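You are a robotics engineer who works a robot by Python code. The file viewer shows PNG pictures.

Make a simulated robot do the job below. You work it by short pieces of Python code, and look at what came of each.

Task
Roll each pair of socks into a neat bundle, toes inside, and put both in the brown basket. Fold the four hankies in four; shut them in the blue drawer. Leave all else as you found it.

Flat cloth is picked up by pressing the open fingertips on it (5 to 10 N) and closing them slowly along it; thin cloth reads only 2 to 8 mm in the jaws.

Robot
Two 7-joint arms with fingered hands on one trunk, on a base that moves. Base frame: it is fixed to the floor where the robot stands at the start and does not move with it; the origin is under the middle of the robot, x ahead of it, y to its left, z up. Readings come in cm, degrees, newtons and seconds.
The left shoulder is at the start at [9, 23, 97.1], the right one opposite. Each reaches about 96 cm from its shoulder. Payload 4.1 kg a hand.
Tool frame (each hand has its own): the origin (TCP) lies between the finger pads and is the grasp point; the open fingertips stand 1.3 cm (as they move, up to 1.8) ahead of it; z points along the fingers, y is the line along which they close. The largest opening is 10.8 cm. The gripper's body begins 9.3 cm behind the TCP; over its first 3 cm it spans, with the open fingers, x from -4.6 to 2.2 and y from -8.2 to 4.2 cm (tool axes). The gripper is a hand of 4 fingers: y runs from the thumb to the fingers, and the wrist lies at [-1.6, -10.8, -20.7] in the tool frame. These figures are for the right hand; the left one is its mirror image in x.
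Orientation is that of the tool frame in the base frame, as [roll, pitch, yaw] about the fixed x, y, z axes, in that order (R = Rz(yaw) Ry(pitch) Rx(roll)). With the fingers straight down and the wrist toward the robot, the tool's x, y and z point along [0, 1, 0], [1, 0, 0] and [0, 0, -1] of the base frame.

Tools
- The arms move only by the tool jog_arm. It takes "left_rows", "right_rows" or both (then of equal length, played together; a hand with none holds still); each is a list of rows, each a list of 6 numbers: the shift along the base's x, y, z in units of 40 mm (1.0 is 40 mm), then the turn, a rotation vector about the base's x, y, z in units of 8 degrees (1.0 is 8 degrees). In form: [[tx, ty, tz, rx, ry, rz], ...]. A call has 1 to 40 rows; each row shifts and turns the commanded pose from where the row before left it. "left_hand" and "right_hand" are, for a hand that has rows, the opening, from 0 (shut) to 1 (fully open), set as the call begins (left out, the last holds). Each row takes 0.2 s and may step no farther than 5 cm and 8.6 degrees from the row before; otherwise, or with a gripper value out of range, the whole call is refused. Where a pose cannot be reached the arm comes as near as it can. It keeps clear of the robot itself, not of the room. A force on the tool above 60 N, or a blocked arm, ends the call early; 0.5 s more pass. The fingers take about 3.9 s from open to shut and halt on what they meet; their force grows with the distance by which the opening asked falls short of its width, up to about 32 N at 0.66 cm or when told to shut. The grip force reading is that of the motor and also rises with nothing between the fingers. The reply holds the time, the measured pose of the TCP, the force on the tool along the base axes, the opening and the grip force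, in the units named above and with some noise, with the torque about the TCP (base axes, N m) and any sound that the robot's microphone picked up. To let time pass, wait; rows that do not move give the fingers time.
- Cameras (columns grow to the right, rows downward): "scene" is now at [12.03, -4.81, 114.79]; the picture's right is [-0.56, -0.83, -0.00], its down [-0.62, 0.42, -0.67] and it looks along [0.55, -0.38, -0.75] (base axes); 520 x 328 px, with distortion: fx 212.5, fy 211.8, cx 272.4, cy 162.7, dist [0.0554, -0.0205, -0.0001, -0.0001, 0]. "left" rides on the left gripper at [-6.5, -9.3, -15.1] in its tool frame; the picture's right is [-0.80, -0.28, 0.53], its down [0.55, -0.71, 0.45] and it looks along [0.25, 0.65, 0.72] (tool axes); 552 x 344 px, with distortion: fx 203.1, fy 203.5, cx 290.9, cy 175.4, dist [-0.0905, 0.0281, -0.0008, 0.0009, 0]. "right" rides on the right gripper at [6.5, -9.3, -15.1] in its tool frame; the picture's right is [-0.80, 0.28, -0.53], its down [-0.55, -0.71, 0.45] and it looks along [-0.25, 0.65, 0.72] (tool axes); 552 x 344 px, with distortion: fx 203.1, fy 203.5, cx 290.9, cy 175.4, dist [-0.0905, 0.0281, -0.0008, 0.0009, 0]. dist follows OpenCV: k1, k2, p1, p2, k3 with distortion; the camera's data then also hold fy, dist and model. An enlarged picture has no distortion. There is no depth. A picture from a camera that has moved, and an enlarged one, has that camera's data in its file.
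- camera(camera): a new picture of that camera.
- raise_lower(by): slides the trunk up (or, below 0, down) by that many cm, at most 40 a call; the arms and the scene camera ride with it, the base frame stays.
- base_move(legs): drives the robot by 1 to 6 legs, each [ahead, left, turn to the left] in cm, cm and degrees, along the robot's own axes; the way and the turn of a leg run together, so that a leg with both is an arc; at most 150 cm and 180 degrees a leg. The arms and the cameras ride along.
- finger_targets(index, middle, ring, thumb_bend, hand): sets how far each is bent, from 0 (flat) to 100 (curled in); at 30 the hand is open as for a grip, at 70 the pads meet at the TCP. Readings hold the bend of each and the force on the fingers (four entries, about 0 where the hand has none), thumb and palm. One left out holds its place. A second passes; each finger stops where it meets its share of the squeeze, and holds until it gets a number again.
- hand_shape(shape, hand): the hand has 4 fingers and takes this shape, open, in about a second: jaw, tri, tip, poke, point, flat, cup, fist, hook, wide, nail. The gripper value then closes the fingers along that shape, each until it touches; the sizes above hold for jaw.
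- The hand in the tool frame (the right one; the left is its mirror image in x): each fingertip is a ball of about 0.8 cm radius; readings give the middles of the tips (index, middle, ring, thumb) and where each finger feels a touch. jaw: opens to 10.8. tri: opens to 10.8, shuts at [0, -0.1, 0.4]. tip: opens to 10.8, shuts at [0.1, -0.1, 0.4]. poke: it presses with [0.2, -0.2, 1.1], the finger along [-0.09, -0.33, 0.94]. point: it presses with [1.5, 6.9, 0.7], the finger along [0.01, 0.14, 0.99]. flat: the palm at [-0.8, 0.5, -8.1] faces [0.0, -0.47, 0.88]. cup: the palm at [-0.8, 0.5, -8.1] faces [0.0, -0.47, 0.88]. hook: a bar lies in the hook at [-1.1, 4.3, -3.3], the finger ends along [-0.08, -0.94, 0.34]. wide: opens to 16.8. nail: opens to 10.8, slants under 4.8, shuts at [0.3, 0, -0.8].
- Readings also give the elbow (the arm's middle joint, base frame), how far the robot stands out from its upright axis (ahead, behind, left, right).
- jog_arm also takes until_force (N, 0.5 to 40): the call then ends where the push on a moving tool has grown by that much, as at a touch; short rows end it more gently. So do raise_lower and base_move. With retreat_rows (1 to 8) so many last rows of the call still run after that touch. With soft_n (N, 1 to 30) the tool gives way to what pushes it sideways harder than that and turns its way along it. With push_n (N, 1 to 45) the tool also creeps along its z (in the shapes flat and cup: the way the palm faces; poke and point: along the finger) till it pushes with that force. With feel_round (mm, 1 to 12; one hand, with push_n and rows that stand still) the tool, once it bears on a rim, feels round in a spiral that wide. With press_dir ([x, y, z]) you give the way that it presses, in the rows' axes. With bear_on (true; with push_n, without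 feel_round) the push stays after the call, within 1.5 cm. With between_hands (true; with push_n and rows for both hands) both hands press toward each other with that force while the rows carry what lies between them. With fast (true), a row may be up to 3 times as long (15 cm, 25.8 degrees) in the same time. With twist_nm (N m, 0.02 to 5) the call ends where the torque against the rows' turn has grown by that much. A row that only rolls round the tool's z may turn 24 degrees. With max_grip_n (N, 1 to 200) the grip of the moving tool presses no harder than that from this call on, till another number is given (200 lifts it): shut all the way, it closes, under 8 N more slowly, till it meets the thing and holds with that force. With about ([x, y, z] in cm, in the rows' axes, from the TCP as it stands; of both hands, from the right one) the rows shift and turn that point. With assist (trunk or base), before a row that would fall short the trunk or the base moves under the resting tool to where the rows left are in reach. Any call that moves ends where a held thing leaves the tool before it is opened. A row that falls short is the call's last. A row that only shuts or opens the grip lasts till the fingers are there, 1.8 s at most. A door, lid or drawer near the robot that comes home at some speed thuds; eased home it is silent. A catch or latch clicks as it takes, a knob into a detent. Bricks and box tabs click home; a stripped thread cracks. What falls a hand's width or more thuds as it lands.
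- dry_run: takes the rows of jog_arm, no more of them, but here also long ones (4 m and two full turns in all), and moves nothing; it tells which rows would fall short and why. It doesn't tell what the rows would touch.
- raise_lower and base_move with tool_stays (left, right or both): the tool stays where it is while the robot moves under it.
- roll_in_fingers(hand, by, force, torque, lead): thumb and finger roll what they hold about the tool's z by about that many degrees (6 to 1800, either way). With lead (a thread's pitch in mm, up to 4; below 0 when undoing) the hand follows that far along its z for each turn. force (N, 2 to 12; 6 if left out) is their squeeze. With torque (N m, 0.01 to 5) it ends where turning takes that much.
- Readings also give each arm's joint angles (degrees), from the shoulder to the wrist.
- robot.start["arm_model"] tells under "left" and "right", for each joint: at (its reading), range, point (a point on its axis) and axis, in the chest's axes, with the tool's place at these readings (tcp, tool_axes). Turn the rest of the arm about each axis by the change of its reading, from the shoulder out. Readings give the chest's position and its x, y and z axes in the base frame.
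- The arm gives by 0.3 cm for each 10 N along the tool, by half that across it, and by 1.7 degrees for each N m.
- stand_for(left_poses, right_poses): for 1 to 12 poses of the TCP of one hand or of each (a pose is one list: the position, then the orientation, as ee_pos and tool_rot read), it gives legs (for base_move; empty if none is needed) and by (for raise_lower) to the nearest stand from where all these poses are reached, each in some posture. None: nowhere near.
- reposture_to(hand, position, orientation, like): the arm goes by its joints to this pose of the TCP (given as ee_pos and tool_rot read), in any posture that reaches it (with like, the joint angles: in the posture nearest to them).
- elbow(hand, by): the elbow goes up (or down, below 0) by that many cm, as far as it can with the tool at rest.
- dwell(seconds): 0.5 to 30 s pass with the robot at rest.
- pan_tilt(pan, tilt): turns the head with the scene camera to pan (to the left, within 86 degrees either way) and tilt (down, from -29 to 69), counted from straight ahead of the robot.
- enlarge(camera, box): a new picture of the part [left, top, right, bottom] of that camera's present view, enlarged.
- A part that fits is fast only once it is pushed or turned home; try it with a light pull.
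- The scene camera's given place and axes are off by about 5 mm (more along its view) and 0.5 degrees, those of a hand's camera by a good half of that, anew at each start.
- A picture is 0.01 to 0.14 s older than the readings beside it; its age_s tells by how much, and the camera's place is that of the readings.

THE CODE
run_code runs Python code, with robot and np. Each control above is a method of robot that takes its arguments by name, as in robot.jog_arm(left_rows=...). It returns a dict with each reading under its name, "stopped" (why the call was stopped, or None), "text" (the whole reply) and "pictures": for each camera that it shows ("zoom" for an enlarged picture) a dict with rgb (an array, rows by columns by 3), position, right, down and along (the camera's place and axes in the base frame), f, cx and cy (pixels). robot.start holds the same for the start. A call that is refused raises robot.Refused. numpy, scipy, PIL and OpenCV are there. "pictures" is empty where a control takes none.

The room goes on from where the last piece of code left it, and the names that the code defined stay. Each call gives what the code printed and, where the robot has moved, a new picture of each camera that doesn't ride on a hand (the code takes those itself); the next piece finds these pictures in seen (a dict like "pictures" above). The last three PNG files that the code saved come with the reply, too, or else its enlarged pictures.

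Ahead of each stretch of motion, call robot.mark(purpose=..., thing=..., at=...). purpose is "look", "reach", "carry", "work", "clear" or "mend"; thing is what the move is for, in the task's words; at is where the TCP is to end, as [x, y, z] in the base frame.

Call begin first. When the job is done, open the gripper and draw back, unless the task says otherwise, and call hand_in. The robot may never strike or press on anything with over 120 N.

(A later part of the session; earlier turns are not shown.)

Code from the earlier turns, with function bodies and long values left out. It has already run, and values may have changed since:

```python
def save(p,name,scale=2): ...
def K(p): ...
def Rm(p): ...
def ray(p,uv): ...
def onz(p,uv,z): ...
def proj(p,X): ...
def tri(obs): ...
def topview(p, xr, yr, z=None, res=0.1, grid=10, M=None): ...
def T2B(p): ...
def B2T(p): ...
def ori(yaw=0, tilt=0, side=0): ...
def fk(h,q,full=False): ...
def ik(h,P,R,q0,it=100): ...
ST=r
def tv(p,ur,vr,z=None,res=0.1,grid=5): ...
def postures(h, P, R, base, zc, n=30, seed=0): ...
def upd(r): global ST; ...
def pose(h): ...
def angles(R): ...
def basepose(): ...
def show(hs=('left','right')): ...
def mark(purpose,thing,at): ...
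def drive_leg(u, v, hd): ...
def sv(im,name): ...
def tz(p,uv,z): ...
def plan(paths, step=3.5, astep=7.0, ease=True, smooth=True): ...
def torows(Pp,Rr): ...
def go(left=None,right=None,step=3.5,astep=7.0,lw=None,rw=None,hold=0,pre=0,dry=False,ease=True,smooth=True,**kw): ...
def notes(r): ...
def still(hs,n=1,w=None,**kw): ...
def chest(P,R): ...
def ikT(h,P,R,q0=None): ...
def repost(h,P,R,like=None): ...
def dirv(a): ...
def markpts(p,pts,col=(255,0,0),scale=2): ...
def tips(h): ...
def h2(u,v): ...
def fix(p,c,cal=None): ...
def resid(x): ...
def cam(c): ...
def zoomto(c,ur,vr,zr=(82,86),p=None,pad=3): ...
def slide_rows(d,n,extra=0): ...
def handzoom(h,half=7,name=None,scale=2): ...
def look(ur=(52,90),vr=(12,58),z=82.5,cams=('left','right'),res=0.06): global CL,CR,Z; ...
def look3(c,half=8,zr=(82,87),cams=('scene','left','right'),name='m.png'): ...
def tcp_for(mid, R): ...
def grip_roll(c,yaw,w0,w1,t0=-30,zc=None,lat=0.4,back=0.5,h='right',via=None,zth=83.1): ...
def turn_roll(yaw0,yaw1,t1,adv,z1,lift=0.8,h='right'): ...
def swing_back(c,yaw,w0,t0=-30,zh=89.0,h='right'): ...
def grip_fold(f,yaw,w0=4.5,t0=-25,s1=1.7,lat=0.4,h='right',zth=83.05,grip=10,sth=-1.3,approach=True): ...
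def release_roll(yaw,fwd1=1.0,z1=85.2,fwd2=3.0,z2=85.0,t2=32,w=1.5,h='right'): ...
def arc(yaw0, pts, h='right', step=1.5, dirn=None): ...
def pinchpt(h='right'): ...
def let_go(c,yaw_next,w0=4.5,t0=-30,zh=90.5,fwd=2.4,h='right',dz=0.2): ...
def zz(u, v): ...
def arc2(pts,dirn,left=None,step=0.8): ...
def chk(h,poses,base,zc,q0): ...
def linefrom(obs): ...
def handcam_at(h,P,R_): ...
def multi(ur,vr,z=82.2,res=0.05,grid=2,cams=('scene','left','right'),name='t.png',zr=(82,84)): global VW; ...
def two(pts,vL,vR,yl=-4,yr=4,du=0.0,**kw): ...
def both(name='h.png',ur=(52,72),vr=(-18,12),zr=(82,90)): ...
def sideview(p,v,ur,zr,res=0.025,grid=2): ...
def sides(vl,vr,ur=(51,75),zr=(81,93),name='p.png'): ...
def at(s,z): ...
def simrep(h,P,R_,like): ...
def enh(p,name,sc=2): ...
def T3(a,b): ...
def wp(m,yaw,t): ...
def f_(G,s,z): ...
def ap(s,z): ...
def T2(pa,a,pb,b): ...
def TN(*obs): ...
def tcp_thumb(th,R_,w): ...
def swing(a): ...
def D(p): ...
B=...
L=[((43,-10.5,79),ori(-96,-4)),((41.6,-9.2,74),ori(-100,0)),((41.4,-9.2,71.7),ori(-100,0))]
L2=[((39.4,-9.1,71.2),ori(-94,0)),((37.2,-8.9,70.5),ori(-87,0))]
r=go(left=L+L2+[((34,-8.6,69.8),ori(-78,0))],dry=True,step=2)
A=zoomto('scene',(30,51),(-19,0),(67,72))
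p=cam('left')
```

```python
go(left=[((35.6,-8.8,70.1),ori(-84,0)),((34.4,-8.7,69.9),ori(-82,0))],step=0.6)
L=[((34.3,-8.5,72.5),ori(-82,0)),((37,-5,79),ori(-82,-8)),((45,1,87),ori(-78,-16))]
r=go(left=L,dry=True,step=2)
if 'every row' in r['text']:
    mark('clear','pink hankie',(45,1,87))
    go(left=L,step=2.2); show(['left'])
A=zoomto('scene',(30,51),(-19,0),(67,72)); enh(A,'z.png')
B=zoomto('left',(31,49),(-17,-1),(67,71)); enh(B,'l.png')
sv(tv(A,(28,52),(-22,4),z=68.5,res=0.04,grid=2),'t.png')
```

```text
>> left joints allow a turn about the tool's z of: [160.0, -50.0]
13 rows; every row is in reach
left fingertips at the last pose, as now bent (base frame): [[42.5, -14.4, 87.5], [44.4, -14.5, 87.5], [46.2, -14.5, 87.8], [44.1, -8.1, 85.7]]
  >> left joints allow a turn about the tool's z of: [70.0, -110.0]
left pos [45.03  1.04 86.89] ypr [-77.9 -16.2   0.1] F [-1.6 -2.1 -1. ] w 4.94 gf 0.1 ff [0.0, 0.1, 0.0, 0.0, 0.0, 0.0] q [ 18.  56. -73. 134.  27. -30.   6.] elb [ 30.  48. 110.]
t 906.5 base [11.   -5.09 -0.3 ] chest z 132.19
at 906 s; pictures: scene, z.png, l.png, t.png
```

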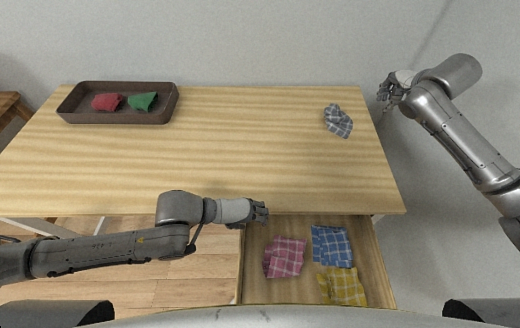

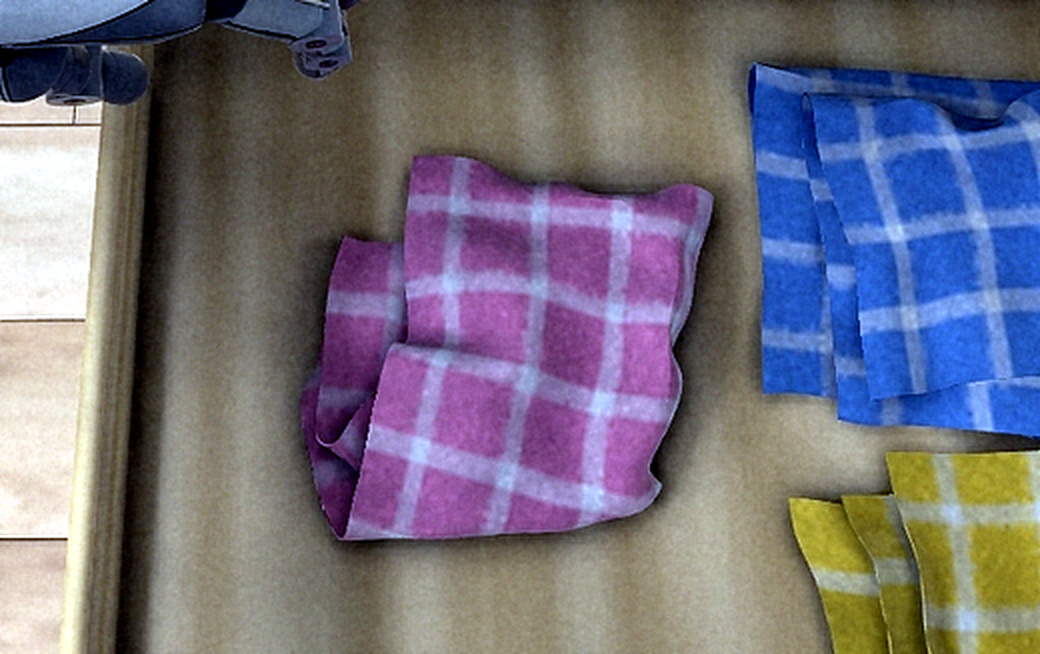

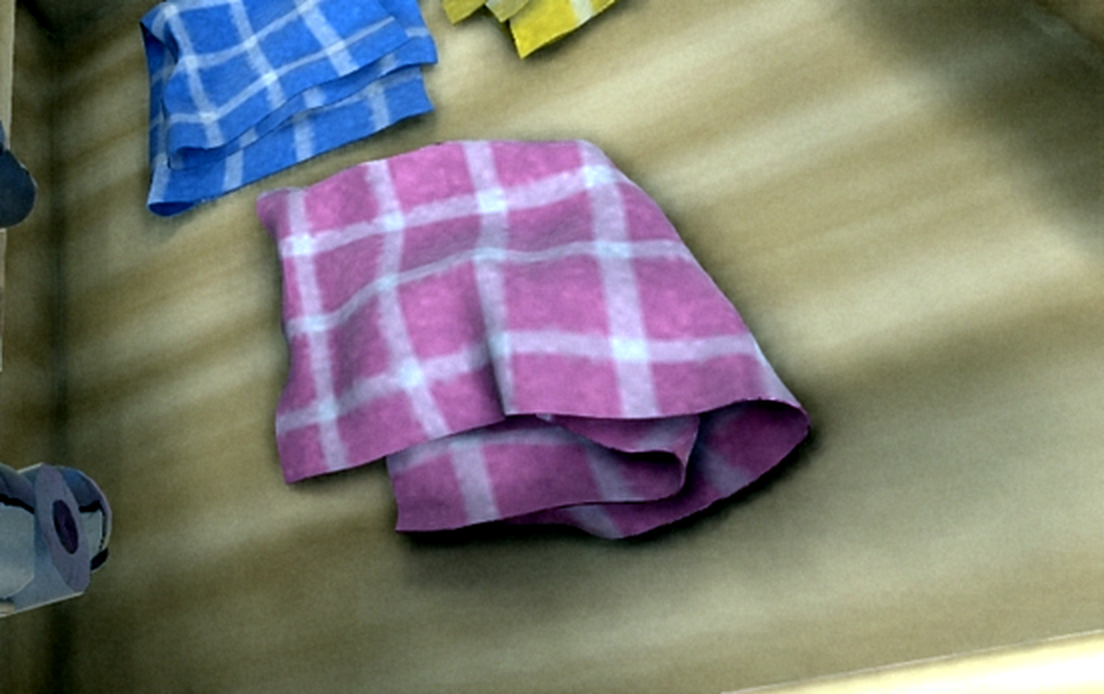

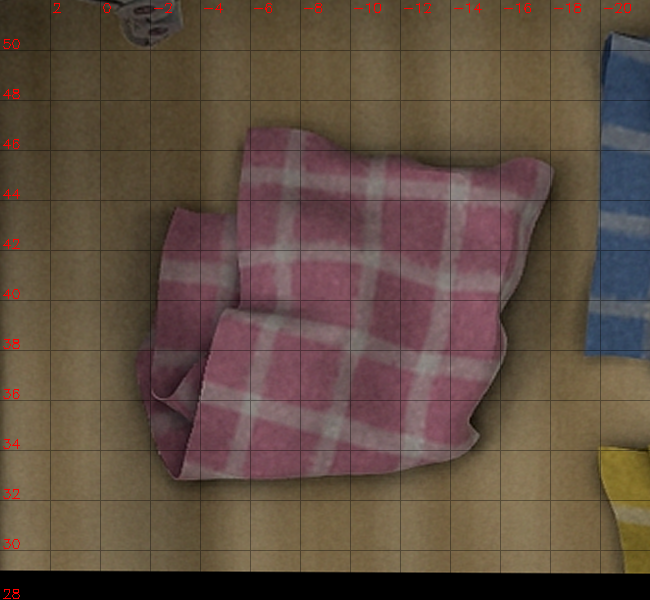

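```python
for a,b in [((603,405),(490,202)),((528,378),(487,255)),((435,358),(497,345)),((418,455),(627,350)),((508,478),(607,250)),((590,500),(598,175)),((622,215),(300,245)),((458,205),(325,412)),((450,282),(410,378)),((414,157),(287,483)),((343,238),(397,530)),((392,345),(505,413)),((345,538),(790,405)),((303,395),(615,538)),((320,440),(683,480))]:
    print(a,b,TN((A,a),(B,b)))
B2=zoomto('left',(33,45),(-5,-1),(67.5,71)); enh(B2,'l.png')
A2=zoomto('scene',(32,46),(-7,0),(67.5,71)); enh(A2,'z.png')
```

```text
(603, 405) (490, 202) (array([ 37.2, -13. ,  69.3]), [0.07, 0.07])
(528, 378) (487, 255) (array([ 37.9, -10.1,  70.3]), [0.11, 0.11])
(435, 358) (497, 345) (array([38.6, -6.6, 70.7]), [0.07, 0.07])
(418, 455) (627, 350) (array([35.5, -5.9, 69.5]), [0.0, 0.0])
(508, 478) (607, 250) (array([34.7, -9.3, 69.6]), [0.01, 0.01])
(590, 500) (598, 175) (array([ 33.9, -12.3,  69.4]), [0.09, 0.09])
(622, 215) (300, 245) (array([ 44. , -14.3,  69.5]), [0.19, 0.19])
(458, 205) (325, 412) (array([44.8, -7.7, 68.4]), [0.09, 0.09])
(450, 282) (410, 378) (array([41.6, -7.3, 69.5]), [0.11, 0.11])
(414, 157) (287, 483) (array([46.9, -5.9, 67.8]), [0.12, 0.12])
(343, 238) (397, 530) (array([43.5, -3. , 68.6]), [0.1, 0.1])
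(392, 345) (505, 413) (array([39.3, -5. , 69.8]), [0.08, 0.08])
(345, 538) (790, 405) (array([32.8, -3.2, 69.3]), [0.01, 0.01])
(303, 395) (615, 538) (array([37.9, -1.5, 68.2]), [0.05, 0.05])
(320, 440) (683, 480) (array([36. , -2.2, 69.1]), [0.16, 0.16])
at 906 s; pictures: l.png, z.png
```

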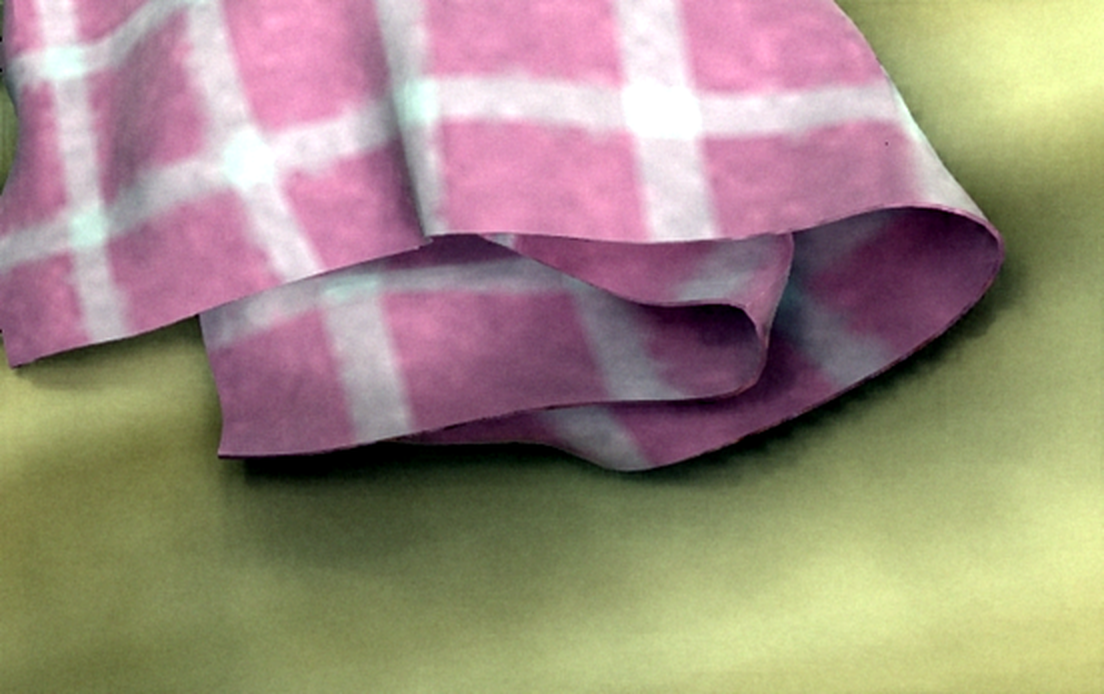

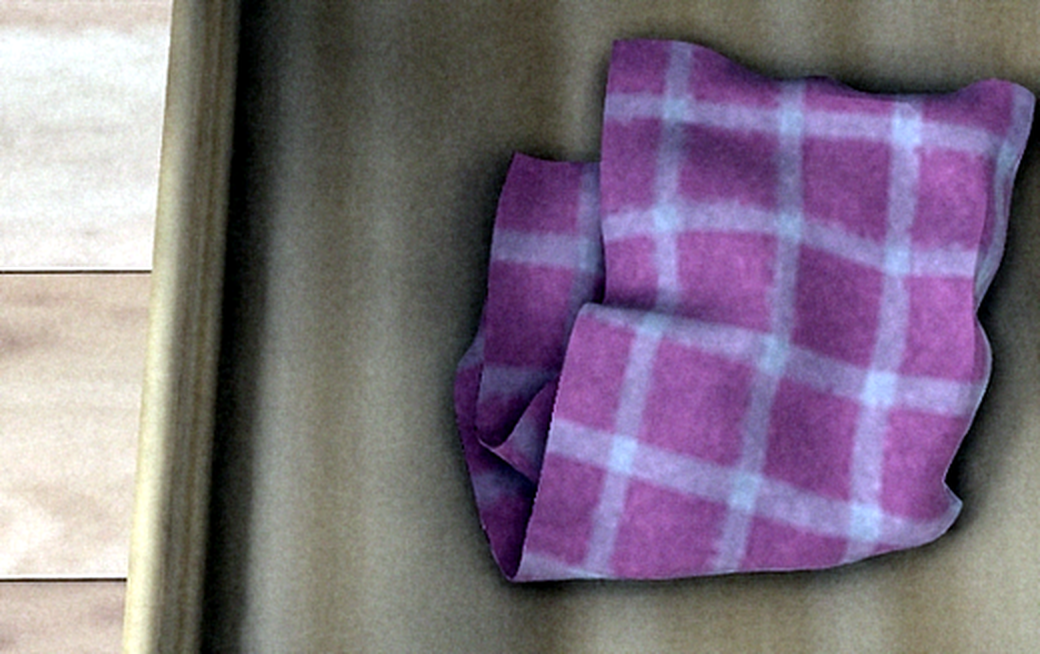

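```python
mark('mend','pink hankie',(33.6,-6.3,69.9))
L=[((41,-4.5,78.5),ori(-92,-6)),((39.2,-7.1,73.5),ori(-100,0)),((39.0,-7.2,71.0),ori(-102,0))]
L2=[((37.4,-6.7,70.45),ori(-95,0)),((35.4,-6.4,70.1),ori(-87,0)),((33.6,-6.3,69.9),ori(-80,0))]
L3=[((33.5,-6.2,72.5),ori(-80,0)),((36.5,-3.5,79),ori(-80,-8)),((44,1,86.5),ori(-78,-16))]
r=go(left=L+L2+L3,dry=True,step=2)
if 'every row' in r['text']:
    go(left=L,step=1.8,lw=1.6); print(tips('left'))
    go(left=L2,step=0.65); show(['left'])
    go(left=L3[:2],step=2.2)
A=zoomto('scene',(28,51),(-19,0),(67,72)); enh(A,'z.png')
B=zoomto('left',(29,47),(-17,-1),(67,71)); enh(B,'l.png')
sv(tv(A,(26,52),(-22,4),z=68.5,res=0.04,grid=2),'t.png')
```

```text
25 rows; every row is in reach
left fingertips at the last pose, as now bent (base frame): [[41.5, -14.1, 87.1], [43.4, -14.2, 87.1], [45.2, -14.3, 87.4], [43.1, -7.8, 85.4]]
  >> left joints allow a turn about the tool's z of: [160.0, -90.0]
[[37.96 -8.54 70.42]
 [39.55 -8.95 70.55]
 [41.45 -9.29 70.91]
 [39.37 -5.58 70.74]]
  >> left joints allow a turn about the tool's z of: [170.0, -50.0]
left pos [33.57 -6.33 69.96] ypr [-80.1   0.    0. ] F [ 1.6 -1.6  0. ] w 1.51 gf 0.0 ff [0.1, 0.0, 0.0, 0.0, 0.0, 0.0] q [  6.  32. -83. 112.   6. -44.   6.] elb [23. 36. 98.]
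t 911.6 base [11.   -5.09 -0.3 ] chest z 132.19
  >> left joints allow a turn about the tool's z of: [170.0, -70.0]
at 913 s; pictures: scene, z.png, l.png, t.png
```

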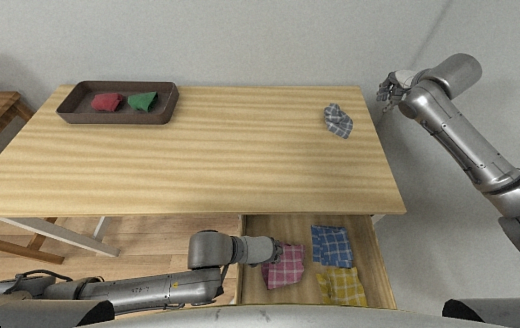

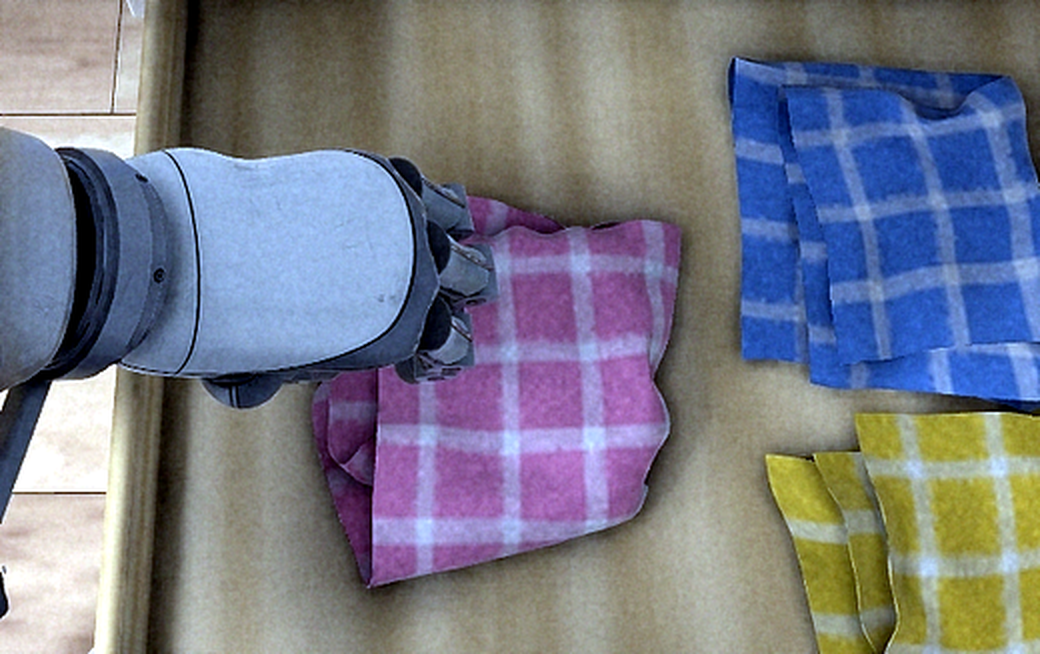

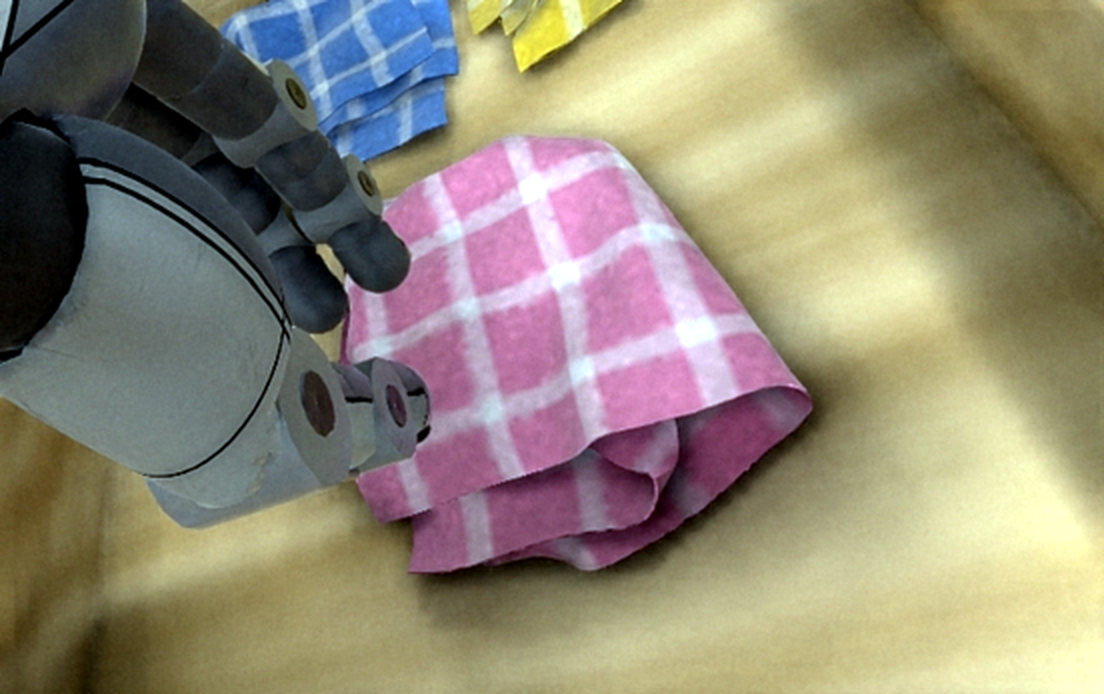

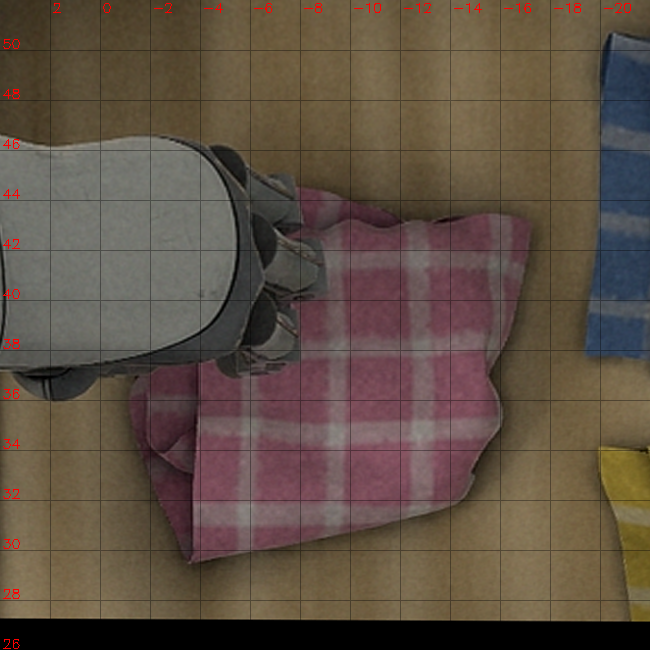

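```python
mark('carry','pink hankie',(44,-8.7,69))
L=[((37.6,-7.5,73.5),ori(-86,-1)),((37.8,-8.7,69.5),ori(-88,0))]
go(left=L,step=1.8,lw=4.6)
still(['left'],4,push_n=4); show(['left'])
P,_=pose('left')
go(left=[((44.0,-8.7,P[2]),ori(-88,0))],step=0.8,push_n=4); show(['left'])
mark('clear','pink hankie',(50,4,90))
L=[((43.9,-8.6,73),ori(-88,0)),((44,-5,81),ori(-84,-8)),((48,3,89),ori(-70,-16))]
r=go(left=L,dry=True,step=2.5)
if 'every row' in r['text']: go(left=L,step=2.5)
A=zoomto('scene',(30,53),(-19,0),(67,72)); enh(A,'z.png')
B=zoomto('left',(35,50),(-17,-1),(67,71)); enh(B,'l.png')
sv(tv(A,(28,54),(-22,4),z=68.5,res=0.04,grid=2),'t.png')
```

```text
>> left joints allow a turn about the tool's z of: [170.0, -70.0]
  >> left_mean force: [0.23, -0.87, 3.18]
  >> right_mean force: [3.46, -0.06, 0.01]
  >> left joints allow a turn about the tool's z of: [170.0, -70.0]
left pos [37.74 -8.77 69.45] ypr [-87.7   0.   -0.2] F [ 0.7 -0.9  3.4] w 4.51 gf 0.1 ff [0.0, 0.1, 0.0, 0.1, 0.0, 0.1] q [ 18.  29. -87. 108.  18. -42.   2.] elb [30. 34. 99.]
t 916.3 base [11.   -5.09 -0.3 ] chest z 132.18
  >> left joints allow a turn about the tool's z of: [200.0, -90.0]
left pos [44.07 -8.7  69.41] ypr [-88.2  -0.2  -0.4] F [-2.6 -1.   5.2] w 4.43 gf 0.0 ff [0.1, 0.0, 0.0, 0.0, 0.1, 0.1] q [ 26.  29. -86. 103.  29. -38.  -2.] elb [ 36.  33. 101.]
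t 918.7 base [11.   -5.09 -0.3 ] chest z 132.18
11 rows; every row is in reach
left fingertips at the last pose, as now bent (base frame): [[46.4, -13.0, 89.2], [48.3, -12.8, 89.3], [50.1, -12.7, 89.6], [47.2, -7.0, 87.8]]
  >> left joints allow a turn about the tool's z of: [70.0, -110.0]
at 921 s; pictures: scene, z.png, l.png, t.png
```

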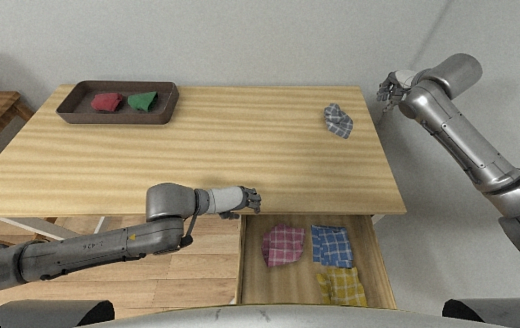

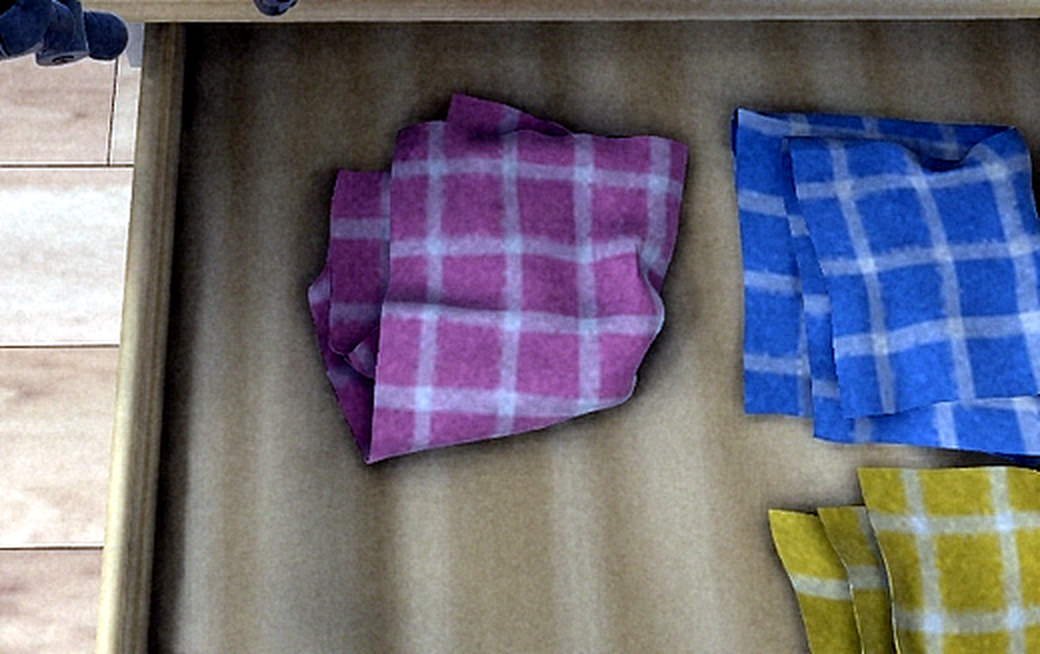

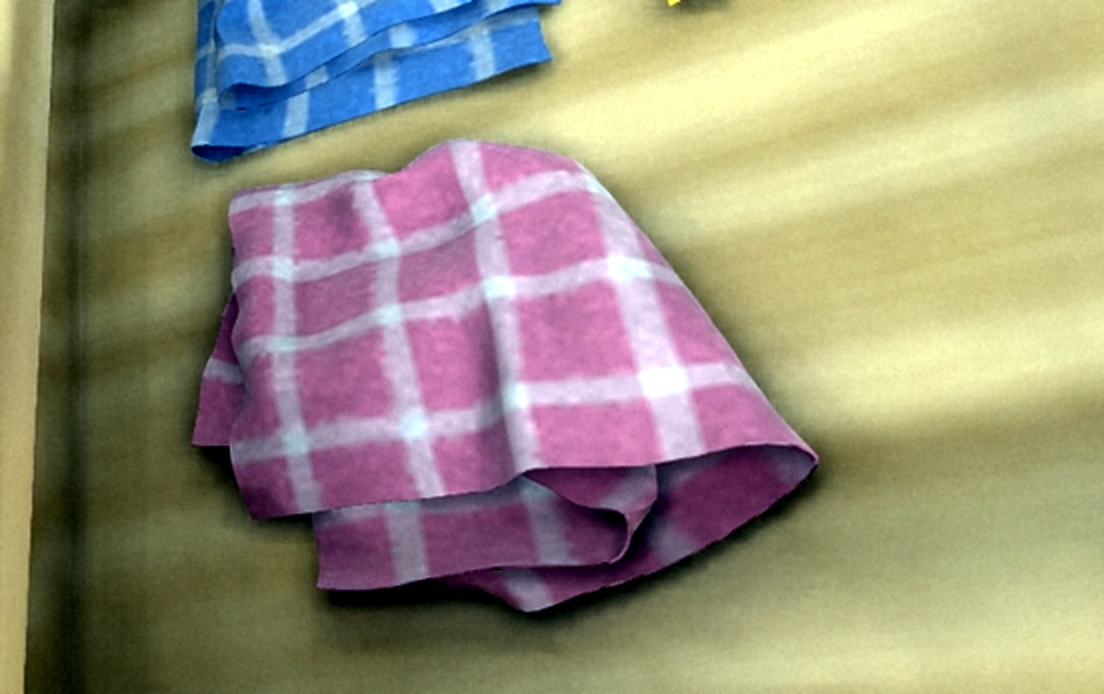

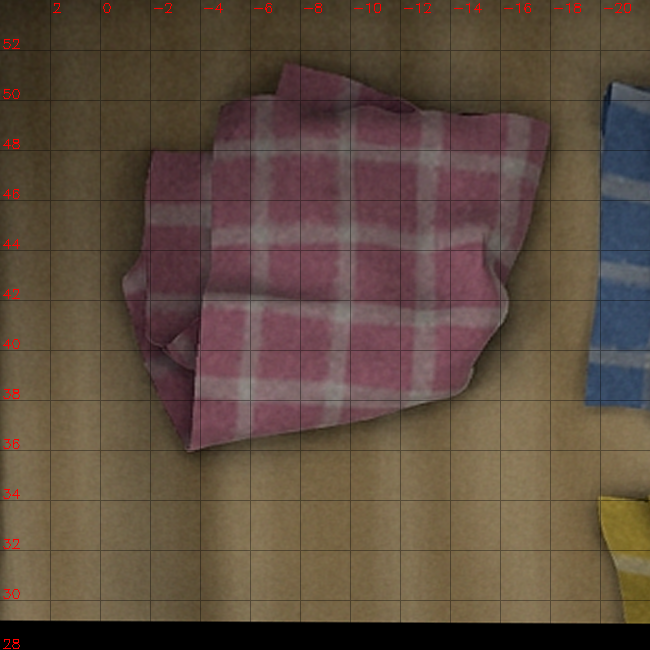

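```python
show(['left','right'])
GA=zoomto('scene',(82,102),(-43,-26),(82,87)); enh(GA,'z.png')
GR=zoomto('right',(82,102),(-43,-26),(82,87)); enh(GR,'r.png')
GL=zoomto('left',(82,102),(-43,-26),(82,87)); enh(GL,'l.png')
```

```text
left pos [47.96  3.09 88.9 ] ypr [-70.  -15.7   0.4] F [-0.9 -2.1 -0.9] w 4.4 gf 0.0 ff [0.1, 0.0, 0.0, 0.0, 0.0, 0.0] q [ 15.  57. -66. 135.  24. -33.  12.] elb [ 28.  49. 110.]
right pos [ 79.04 -40.75 104.  ] ypr [  0.1 -10.   -0.1] F [3.9 0.9 0.3] w 2.75 gf 0.1 ff [0.0, 0.1, 0.1, 0.1, 0.0, 0.0] q [ 25.  48. -21. 112.  28. -73.  39.] elb [ 36. -55. 110.]
t 921.3 base [11.   -5.09 -0.3 ] chest z 132.17
at 921 s; pictures: z.png, r.png, l.png
```

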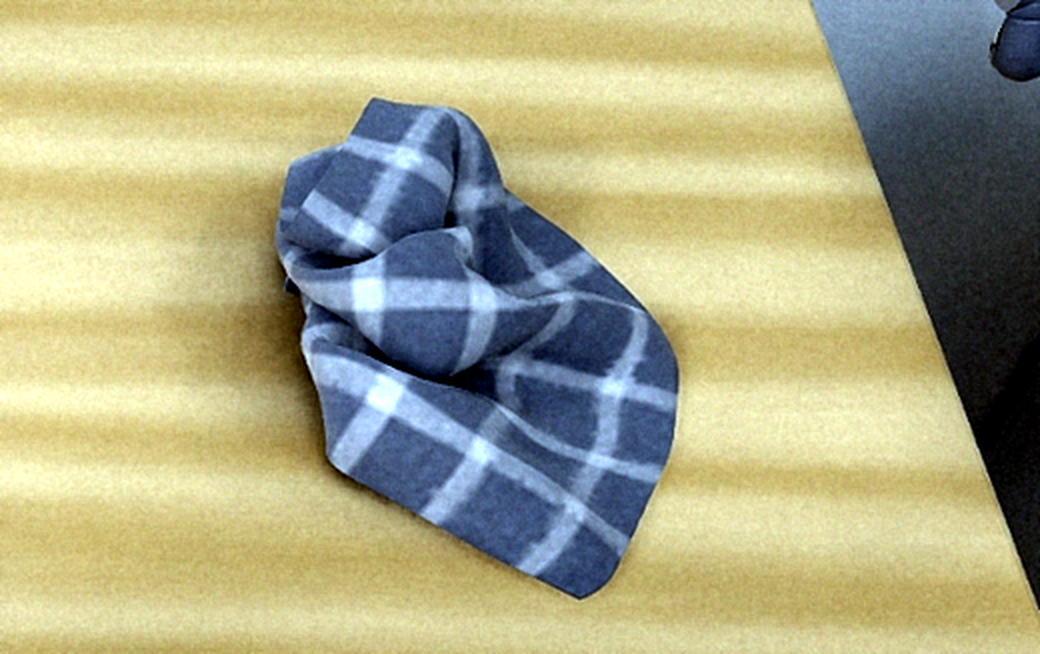

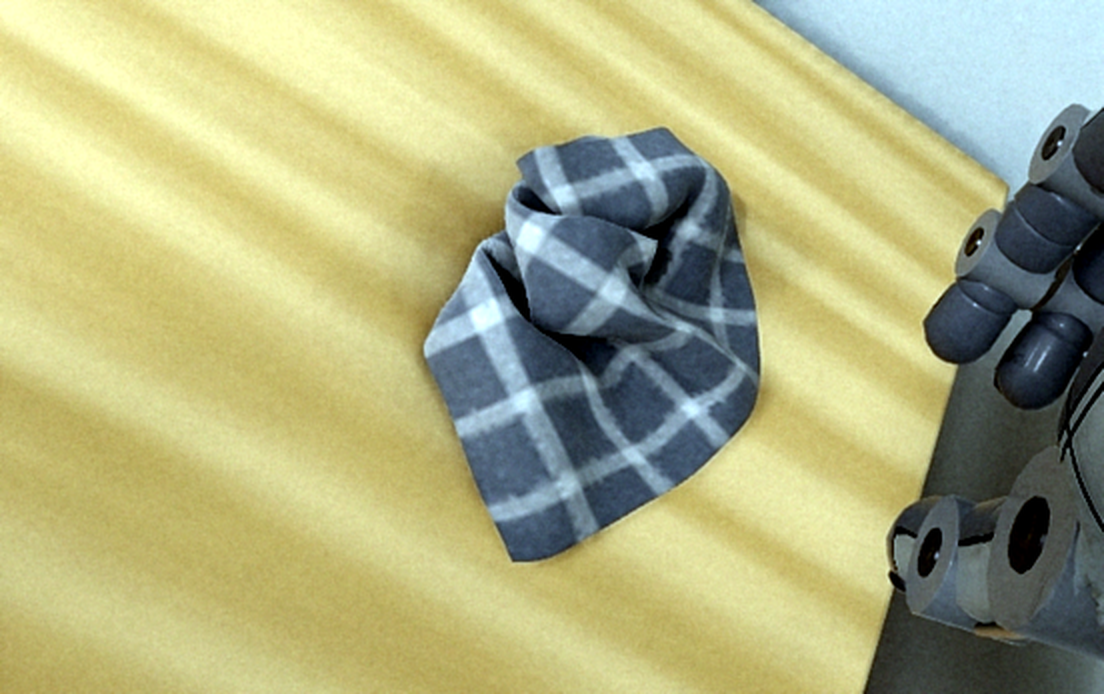

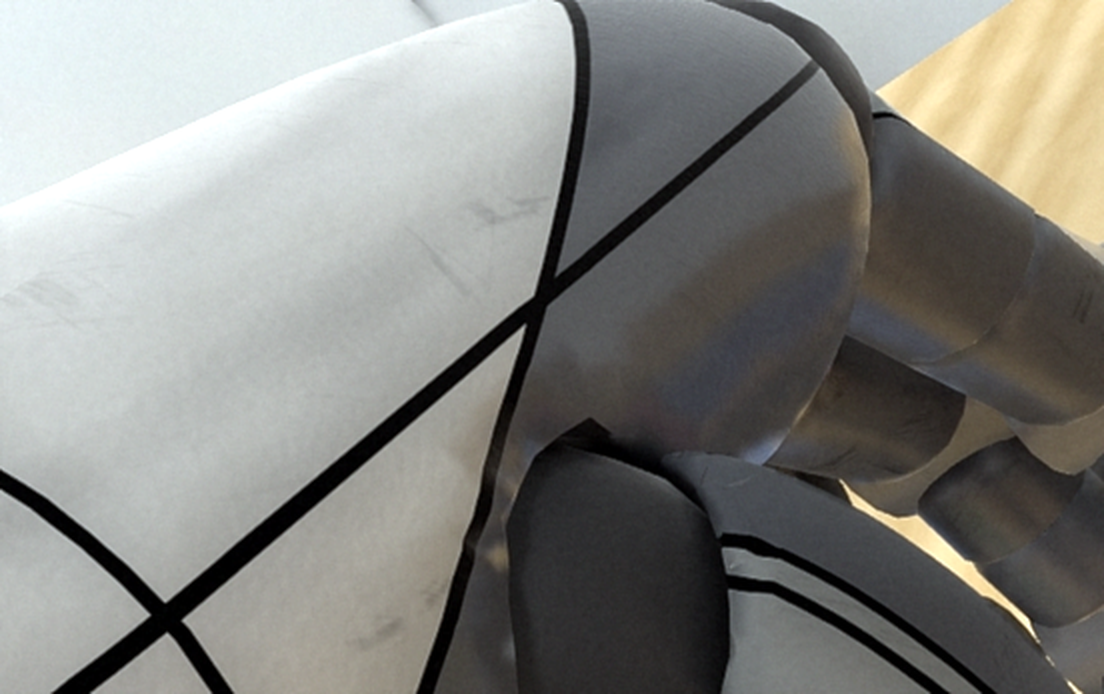

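```python
for nm,a,b in [('tip',(582,598),(513,560)),('s1',(532,570),(492,510)),('s2',(430,518),(458,428)),('s3',(333,462),(425,350)),('r1',(628,545),(588,535)),('r2',(660,470),(668,487)),('r3',(677,402),(725,440)),('x1',(577,513),(568,490)),('x2',(482,452),(522,402)),('x3',(382,395),(483,315)),('x4',(615,385),(692,412)),('far',(373,98),(665,128)),('farL',(305,198),(519,162)),('fx',(405,158),(650,175)),('mid',(368,295),(530,238)),('mid2',(480,295),(612,290)),('nub',(468,228),(657,240))]:
    print(nm,TN((GA,a),(GR,b)))
```

```text
tip (array([ 82.1, -35.8,  82.7]), [0.04, 0.04])
s1 (array([ 83.1, -34.4,  83. ]), [0.03, 0.03])
s2 (array([ 85.3, -31.8,  82.7]), [0.08, 0.08])
s3 (array([ 87.4, -29.2,  82.8]), [0.23, 0.23])
r1 (array([ 83.9, -37.5,  83.1]), [0.06, 0.06])
r2 (array([ 87. , -39.2,  83. ]), [0.07, 0.07])
r3 (array([ 90.1, -40.3,  82.9]), [0.01, 0.01])
x1 (array([ 84.9, -36.1,  83.4]), [0.09, 0.09])
x2 (array([ 86.2, -33.1,  84.6]), [0.09, 0.09])
x3 (array([ 88.2, -30.3,  85. ]), [0.11, 0.11])
x4 (array([ 90.5, -38.5,  83. ]), [0.17, 0.17])
far (array([ 99.3, -31.3,  87.1]), [0.13, 0.13])
farL (array([ 92.9, -28.1,  88.1]), [0.52, 0.52])
fx (array([ 96.7, -31.9,  86.8]), [0.15, 0.15])
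mid (array([ 91.1, -30. ,  86.4]), [0.11, 0.11])
mid2 (array([ 90.9, -33.4,  86.5]), [0.14, 0.14])
nub (array([ 94.4, -33.7,  86.2]), [0.05, 0.05])
at 921 s; pictures: none, as the robot has not moved
```

```python
chk('right',[((83,-37,92),ori(8,-3)),((85.3,-35.3,83.5),ori(10,0)),((84,-33,97),ori(10,-5)),((77,-24,112),ori(10,-15)),((70,-13,119),ori(10,-22)),((72,-13,108),ori(6,-8)),((78,-14,106),ori(5,0)),((58,-14,96),ori(5,-10)),((70,-14,84.5),ori(5,8))],basepose(),132.17,ST['right_joint angles'])
chk('left',[((55,8,94),ori(-45,-12,-22)),((64,10,97),ori(-20,-5,-48)),((69,5,97),ori(-3,-2,-65)),((69,-6,96),ori(-3,-2,-65)),((72,4,104),ori(-4,-5,-35)),((78,6,106),ori(-5,0,0)),((58,6,96),ori(-5,-10)),((70,6,84.5),ori(-5,8))],basepose(),132.17,ST['left_joint angles'])
```

```text
r [ 83 -37  92] [ 8. -3. -0.] q [ 30.  40. -31.  90.  32. -61.  28.] e 0.0 elb [ 39. -50. 108.] wr [ 71. -40. 112.]
r [ 85.3 -35.3  83.5] [10.  0.  0.] q [ 34.  33. -35.  73.  33. -51.  22.] e 0.0 elb [ 42. -46. 107.] wr [ 75. -39. 104.]
r [ 84 -33  97] [10. -5.  0.] q [ 34.  39. -31.  95.  32. -65.  30.] e 0.0 elb [ 41. -49. 109.] wr [ 72. -37. 117.]
r [ 77 -24 112] [ 10. -15.  -0.] q [ 36.  38. -30. 122.  23. -85.  44.] e 0.0 elb [ 42. -49. 110.] wr [ 62. -28. 129.]
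r [ 70 -13 119] [ 10. -22.  -0.] q [  45.   29.  -40.  135.   11. -103.   55.] e 0.0 elb [ 48. -42. 111.] wr [ 53. -18. 134.]
r [ 72 -13 108] [ 6. -8.  0.] q [  40.   26.  -43.  123.   14. -100.   56.] e 0.0 elb [ 46. -41. 108.] wr [ 59. -16. 127.]
r [ 78 -14 106] [5. 0. 0.] q [ 46.  25. -39. 107.  24. -96.  51.] e 0.0 elb [ 48. -39. 110.] wr [ 67. -17. 127.]
r [ 58 -14  96] [  5. -10.  -0.] q [ 18.  29. -59. 134. -11. -94.  62.] e 0.0 elb [ 32. -45. 100.] wr [ 44. -17. 115.]
r [ 70.  -14.   84.5] [5. 8. 0.] q [ 30.  25. -52. 101.  15. -80.  56.] e 0.0 elb [ 39. -41. 103.] wr [ 62. -16. 107.]
l [55  8 94] [-45. -12. -22.] q [ 22.  65. -57. 132.  49. -29.  30.] e 0.0 elb [ 31.  52. 116.] wr [ 51.  25. 110.]
l [64 10 97] [-20.  -5. -48.] q [ 27.  65. -54. 120.  75. -19.  40.] e 0.0 elb [ 33.  51. 118.] wr [ 58.  30. 109.]
l [69  5 97] [ -3.  -2. -65.] q [ 17.  47. -41. 113.  54. -20.  64.] e 0.0 elb [ 31.  45. 107.] wr [ 59.  25. 104.]
l [69 -6 96] [ -3.  -2. -65.] q [ 16.  28. -41. 109.  37. -30.  68.] e 0.0 elb [ 32.  34. 100.] wr [ 59.  14. 103.]
l [ 72   4 104] [ -4.  -5. -35.] q [ 29.  42. -39. 122.  33. -59.  71.] e 0.0 elb [ 38.  41. 108.] wr [ 61.  18. 119.]
l [ 78   6 106] [-5.  0.  0.] q [ 53.  40. -54. 111.  34. -87.  65.] e 0.0 elb [ 50.  36. 117.] wr [ 67.   9. 127.]
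l [58  6 96] [ -5. -10.   0.] q [ 29.  43. -71. 137.  -6. -92.  80.] e 0.0 elb [ 37.  41. 107.] wr [ 44.   9. 115.]
l [70.   6.  84.5] [-5.  8. -0.] q [ 39.  37. -67. 104.  22. -73.  71.] e 0.0 elb [ 44.  37. 109.] wr [ 62.   8. 107.]
at 921 s; pictures: none, as the robot has not moved
```

```python
mark('reach','grey hankie',(85.5,-35.2,83.5))
R_=[((82.5,-37.5,95),ori(5,-5)),((85.2,-35.3,88.5),ori(10,-1)),((85.5,-35.1,86.0),ori(10,-0.5))]
L=[((55,8,94),ori(-45,-12,-22)),((63,11,97),ori(-20,-5,-48)),((67,10,98),ori(-3,-2,-62))]
r=go(left=L,right=R_,dry=True,step=2.5)
if 'every row' in r['text']:
    go(left=L,right=R_,step=2.5,rw=3.3,lw=5); show(['left','right']); print(tips('right'))
GR=zoomto('right',(80,92),(-41,-28),(82,86)); enh(GR,'r.png')
GL=zoomto('left',(80,100),(-41,-28),(82,88)); enh(GL,'l.png')
multi((78,94),(-43,-27),z=82.8,res=0.04,cams=('scene','right'))
```

```text
14 rows; every row is in reach
left fingertips at the last pose, as now bent (base frame): [[69.9, -10.2, 98.7], [70.2, -9.4, 97.1], [70.7, -8.2, 95.6], [64.2, -7.5, 97.5]]
right fingertips at the last pose, as now bent (base frame): [[75.2, -56.2, 85.6], [75.0, -58.1, 85.6], [74.8, -59.8, 86.0], [70.7, -56.7, 85.7]]
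  >> left joints allow a turn about the tool's z of: [10.0, -140.0]
  >> right joints allow a turn about the tool's z of: [110.0, -70.0]
left pos [67.03  9.99 97.95] ypr [ -2.9  -1.9 -62.2] F [-1.2  0.1  0.5] w 4.72 gf 0.0 ff [0.1, 0.0, 0.0, 0.0, 0.0, 0.0] q [ 14.  55. -39. 118.  58. -18.  62.] elb [ 28.  49. 110.]
right pos [ 85.49 -35.21  86.05] ypr [ 9.8 -0.6  0.2] F [1.7 1.1 0.8] w 3.19 gf 0.2 ff [0.0, 0.0, 0.0, 0.1, 0.0, 0.0] q [ 33.  34. -33.  79.  32. -55.  23.] elb [ 41. -47. 107.]
t 925.2 base [11.   -5.09 -0.3 ] chest z 132.17
[[ 87.67 -33.9   85.6 ]
 [ 88.   -35.68  85.7 ]
 [ 88.37 -37.44  86.08]
 [ 83.09 -35.83  85.74]]
at 925 s; pictures: scene, r.png, l.png, t.png
```

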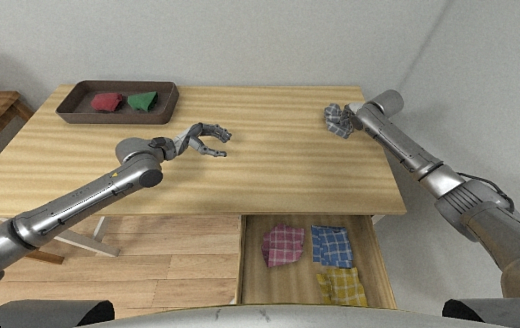

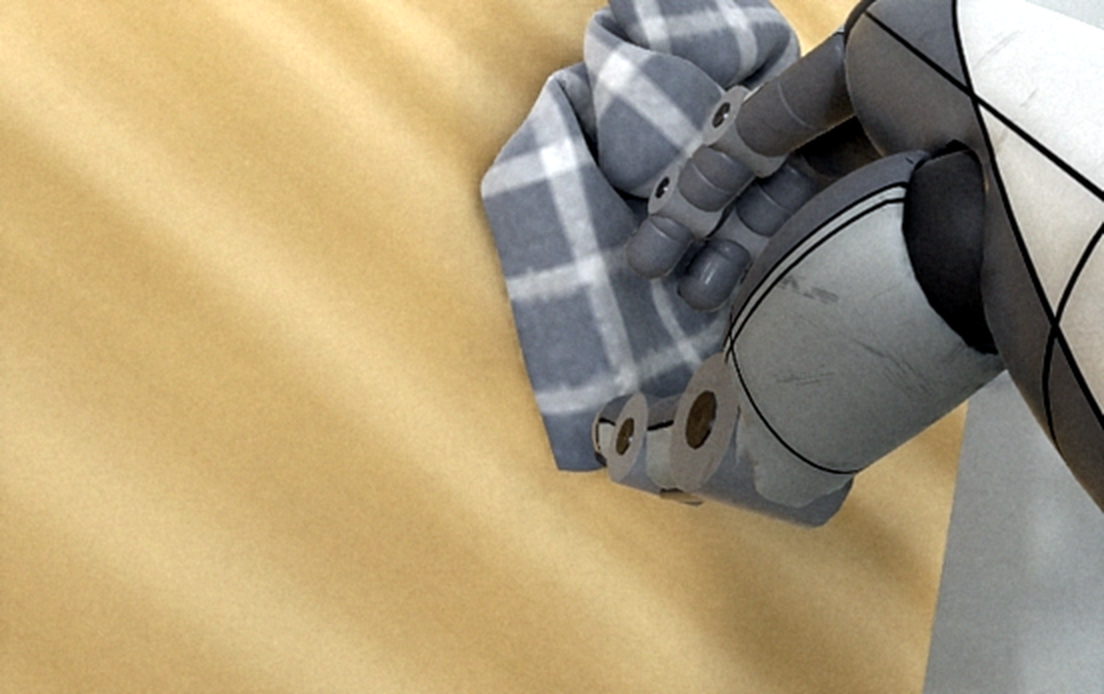

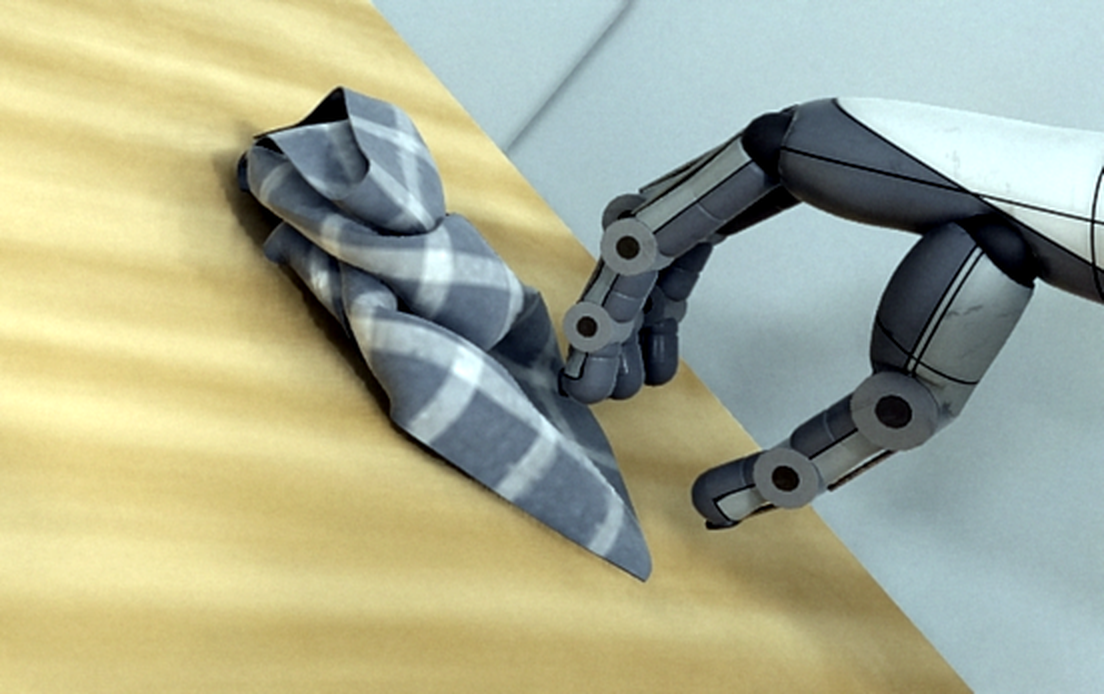

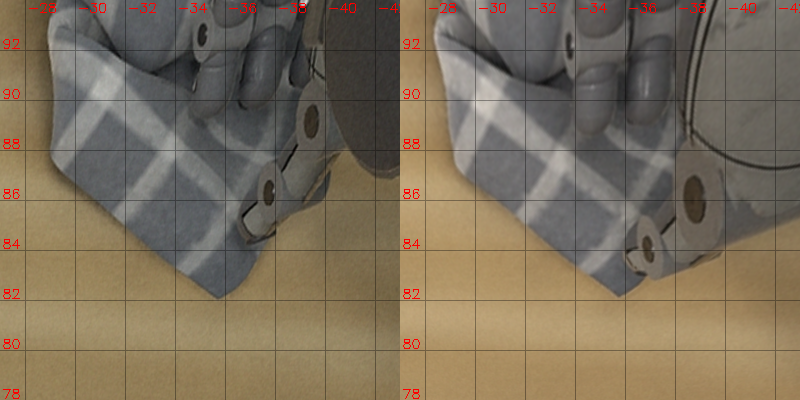

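```python
go(right=[((85.55,-35.15,83.7),ori(10,-0.8))],step=1.0)
still(['right'],5,push_n=7); show(['right'])
r=upd(robot.jog_arm(right_rows=slide_rows(0.9*dirv(190),6,3),right_hand=0,push_n=7,max_grip_n=10)); notes(r); show(['right'])
mark('work','grey hankie',(70,-13,119))
P,_=pose('right')
go(right=[((P[0]-0.2,P[1],85.5),ori(10,-1)),((P[0]-0.6,P[1]+0.5,89),ori(10,-2))],step=1.3); show(['right'])
GL=zoomto('left',(80,100),(-41,-28),(82,90)); enh(GL,'l.png')
p=cam('right'); save(p,'r.png',2)
```

```text
>> right joints allow a turn about the tool's z of: [110.0, -60.0]
  >> left_mean force: [-1.1, 0.44, 0.42]
  >> right_mean force: [3.4, -0.57, 4.23]
  >> right_touch: [-, -, -, [0.22, -2.84, 1.3]]
  >> right joints allow a turn about the tool's z of: [100.0, -60.0]
right pos [ 85.58 -35.15  83.33] ypr [10.1 -0.6 -0.2] F [ 2.5 -0.   7.4] w 3.27 gf 0.0 ff [0.0, 0.0, 0.0, 0.0, 2.0, 0.0] q [ 33.  33. -34.  74.  31. -52.  22.] elb [ 41. -46. 106.]
t 928.0 base [11.   -5.09 -0.3 ] chest z 132.18
  >> left_mean force: [-1.11, 0.42, 0.36]
  >> right_mean force: [3.76, 0.52, 7.2]
  >> right joints allow a turn about the tool's z of: [110.0, -70.0]
right pos [ 84.75 -35.3   83.42] ypr [10.2 -0.8 -0.3] F [2.9 1.6 6.9] w 0.0 gf 9.5 ff [0.0, 0.0, 0.1, 0.0, 0.0, 0.0] q [ 31.  33. -34.  77.  31. -52.  22.] elb [ 41. -47. 106.]
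t 930.3 base [11.   -5.09 -0.3 ] chest z 132.18
  >> right joints allow a turn about the tool's z of: [130.0, -90.0]
right pos [ 84.09 -34.8   88.69] ypr [10.1 -1.8  0. ] F [1.8 0.9 0. ] w 0.0 gf 9.7 ff [0.0, 0.1, 0.0, 0.1, 0.0, 0.0] q [ 31.  36. -32.  86.  31. -59.  25.] elb [ 40. -48. 107.]
t 932.0 base [11.   -5.09 -0.3 ] chest z 132.17
at 932 s; pictures: scene, l.png, r.png
```

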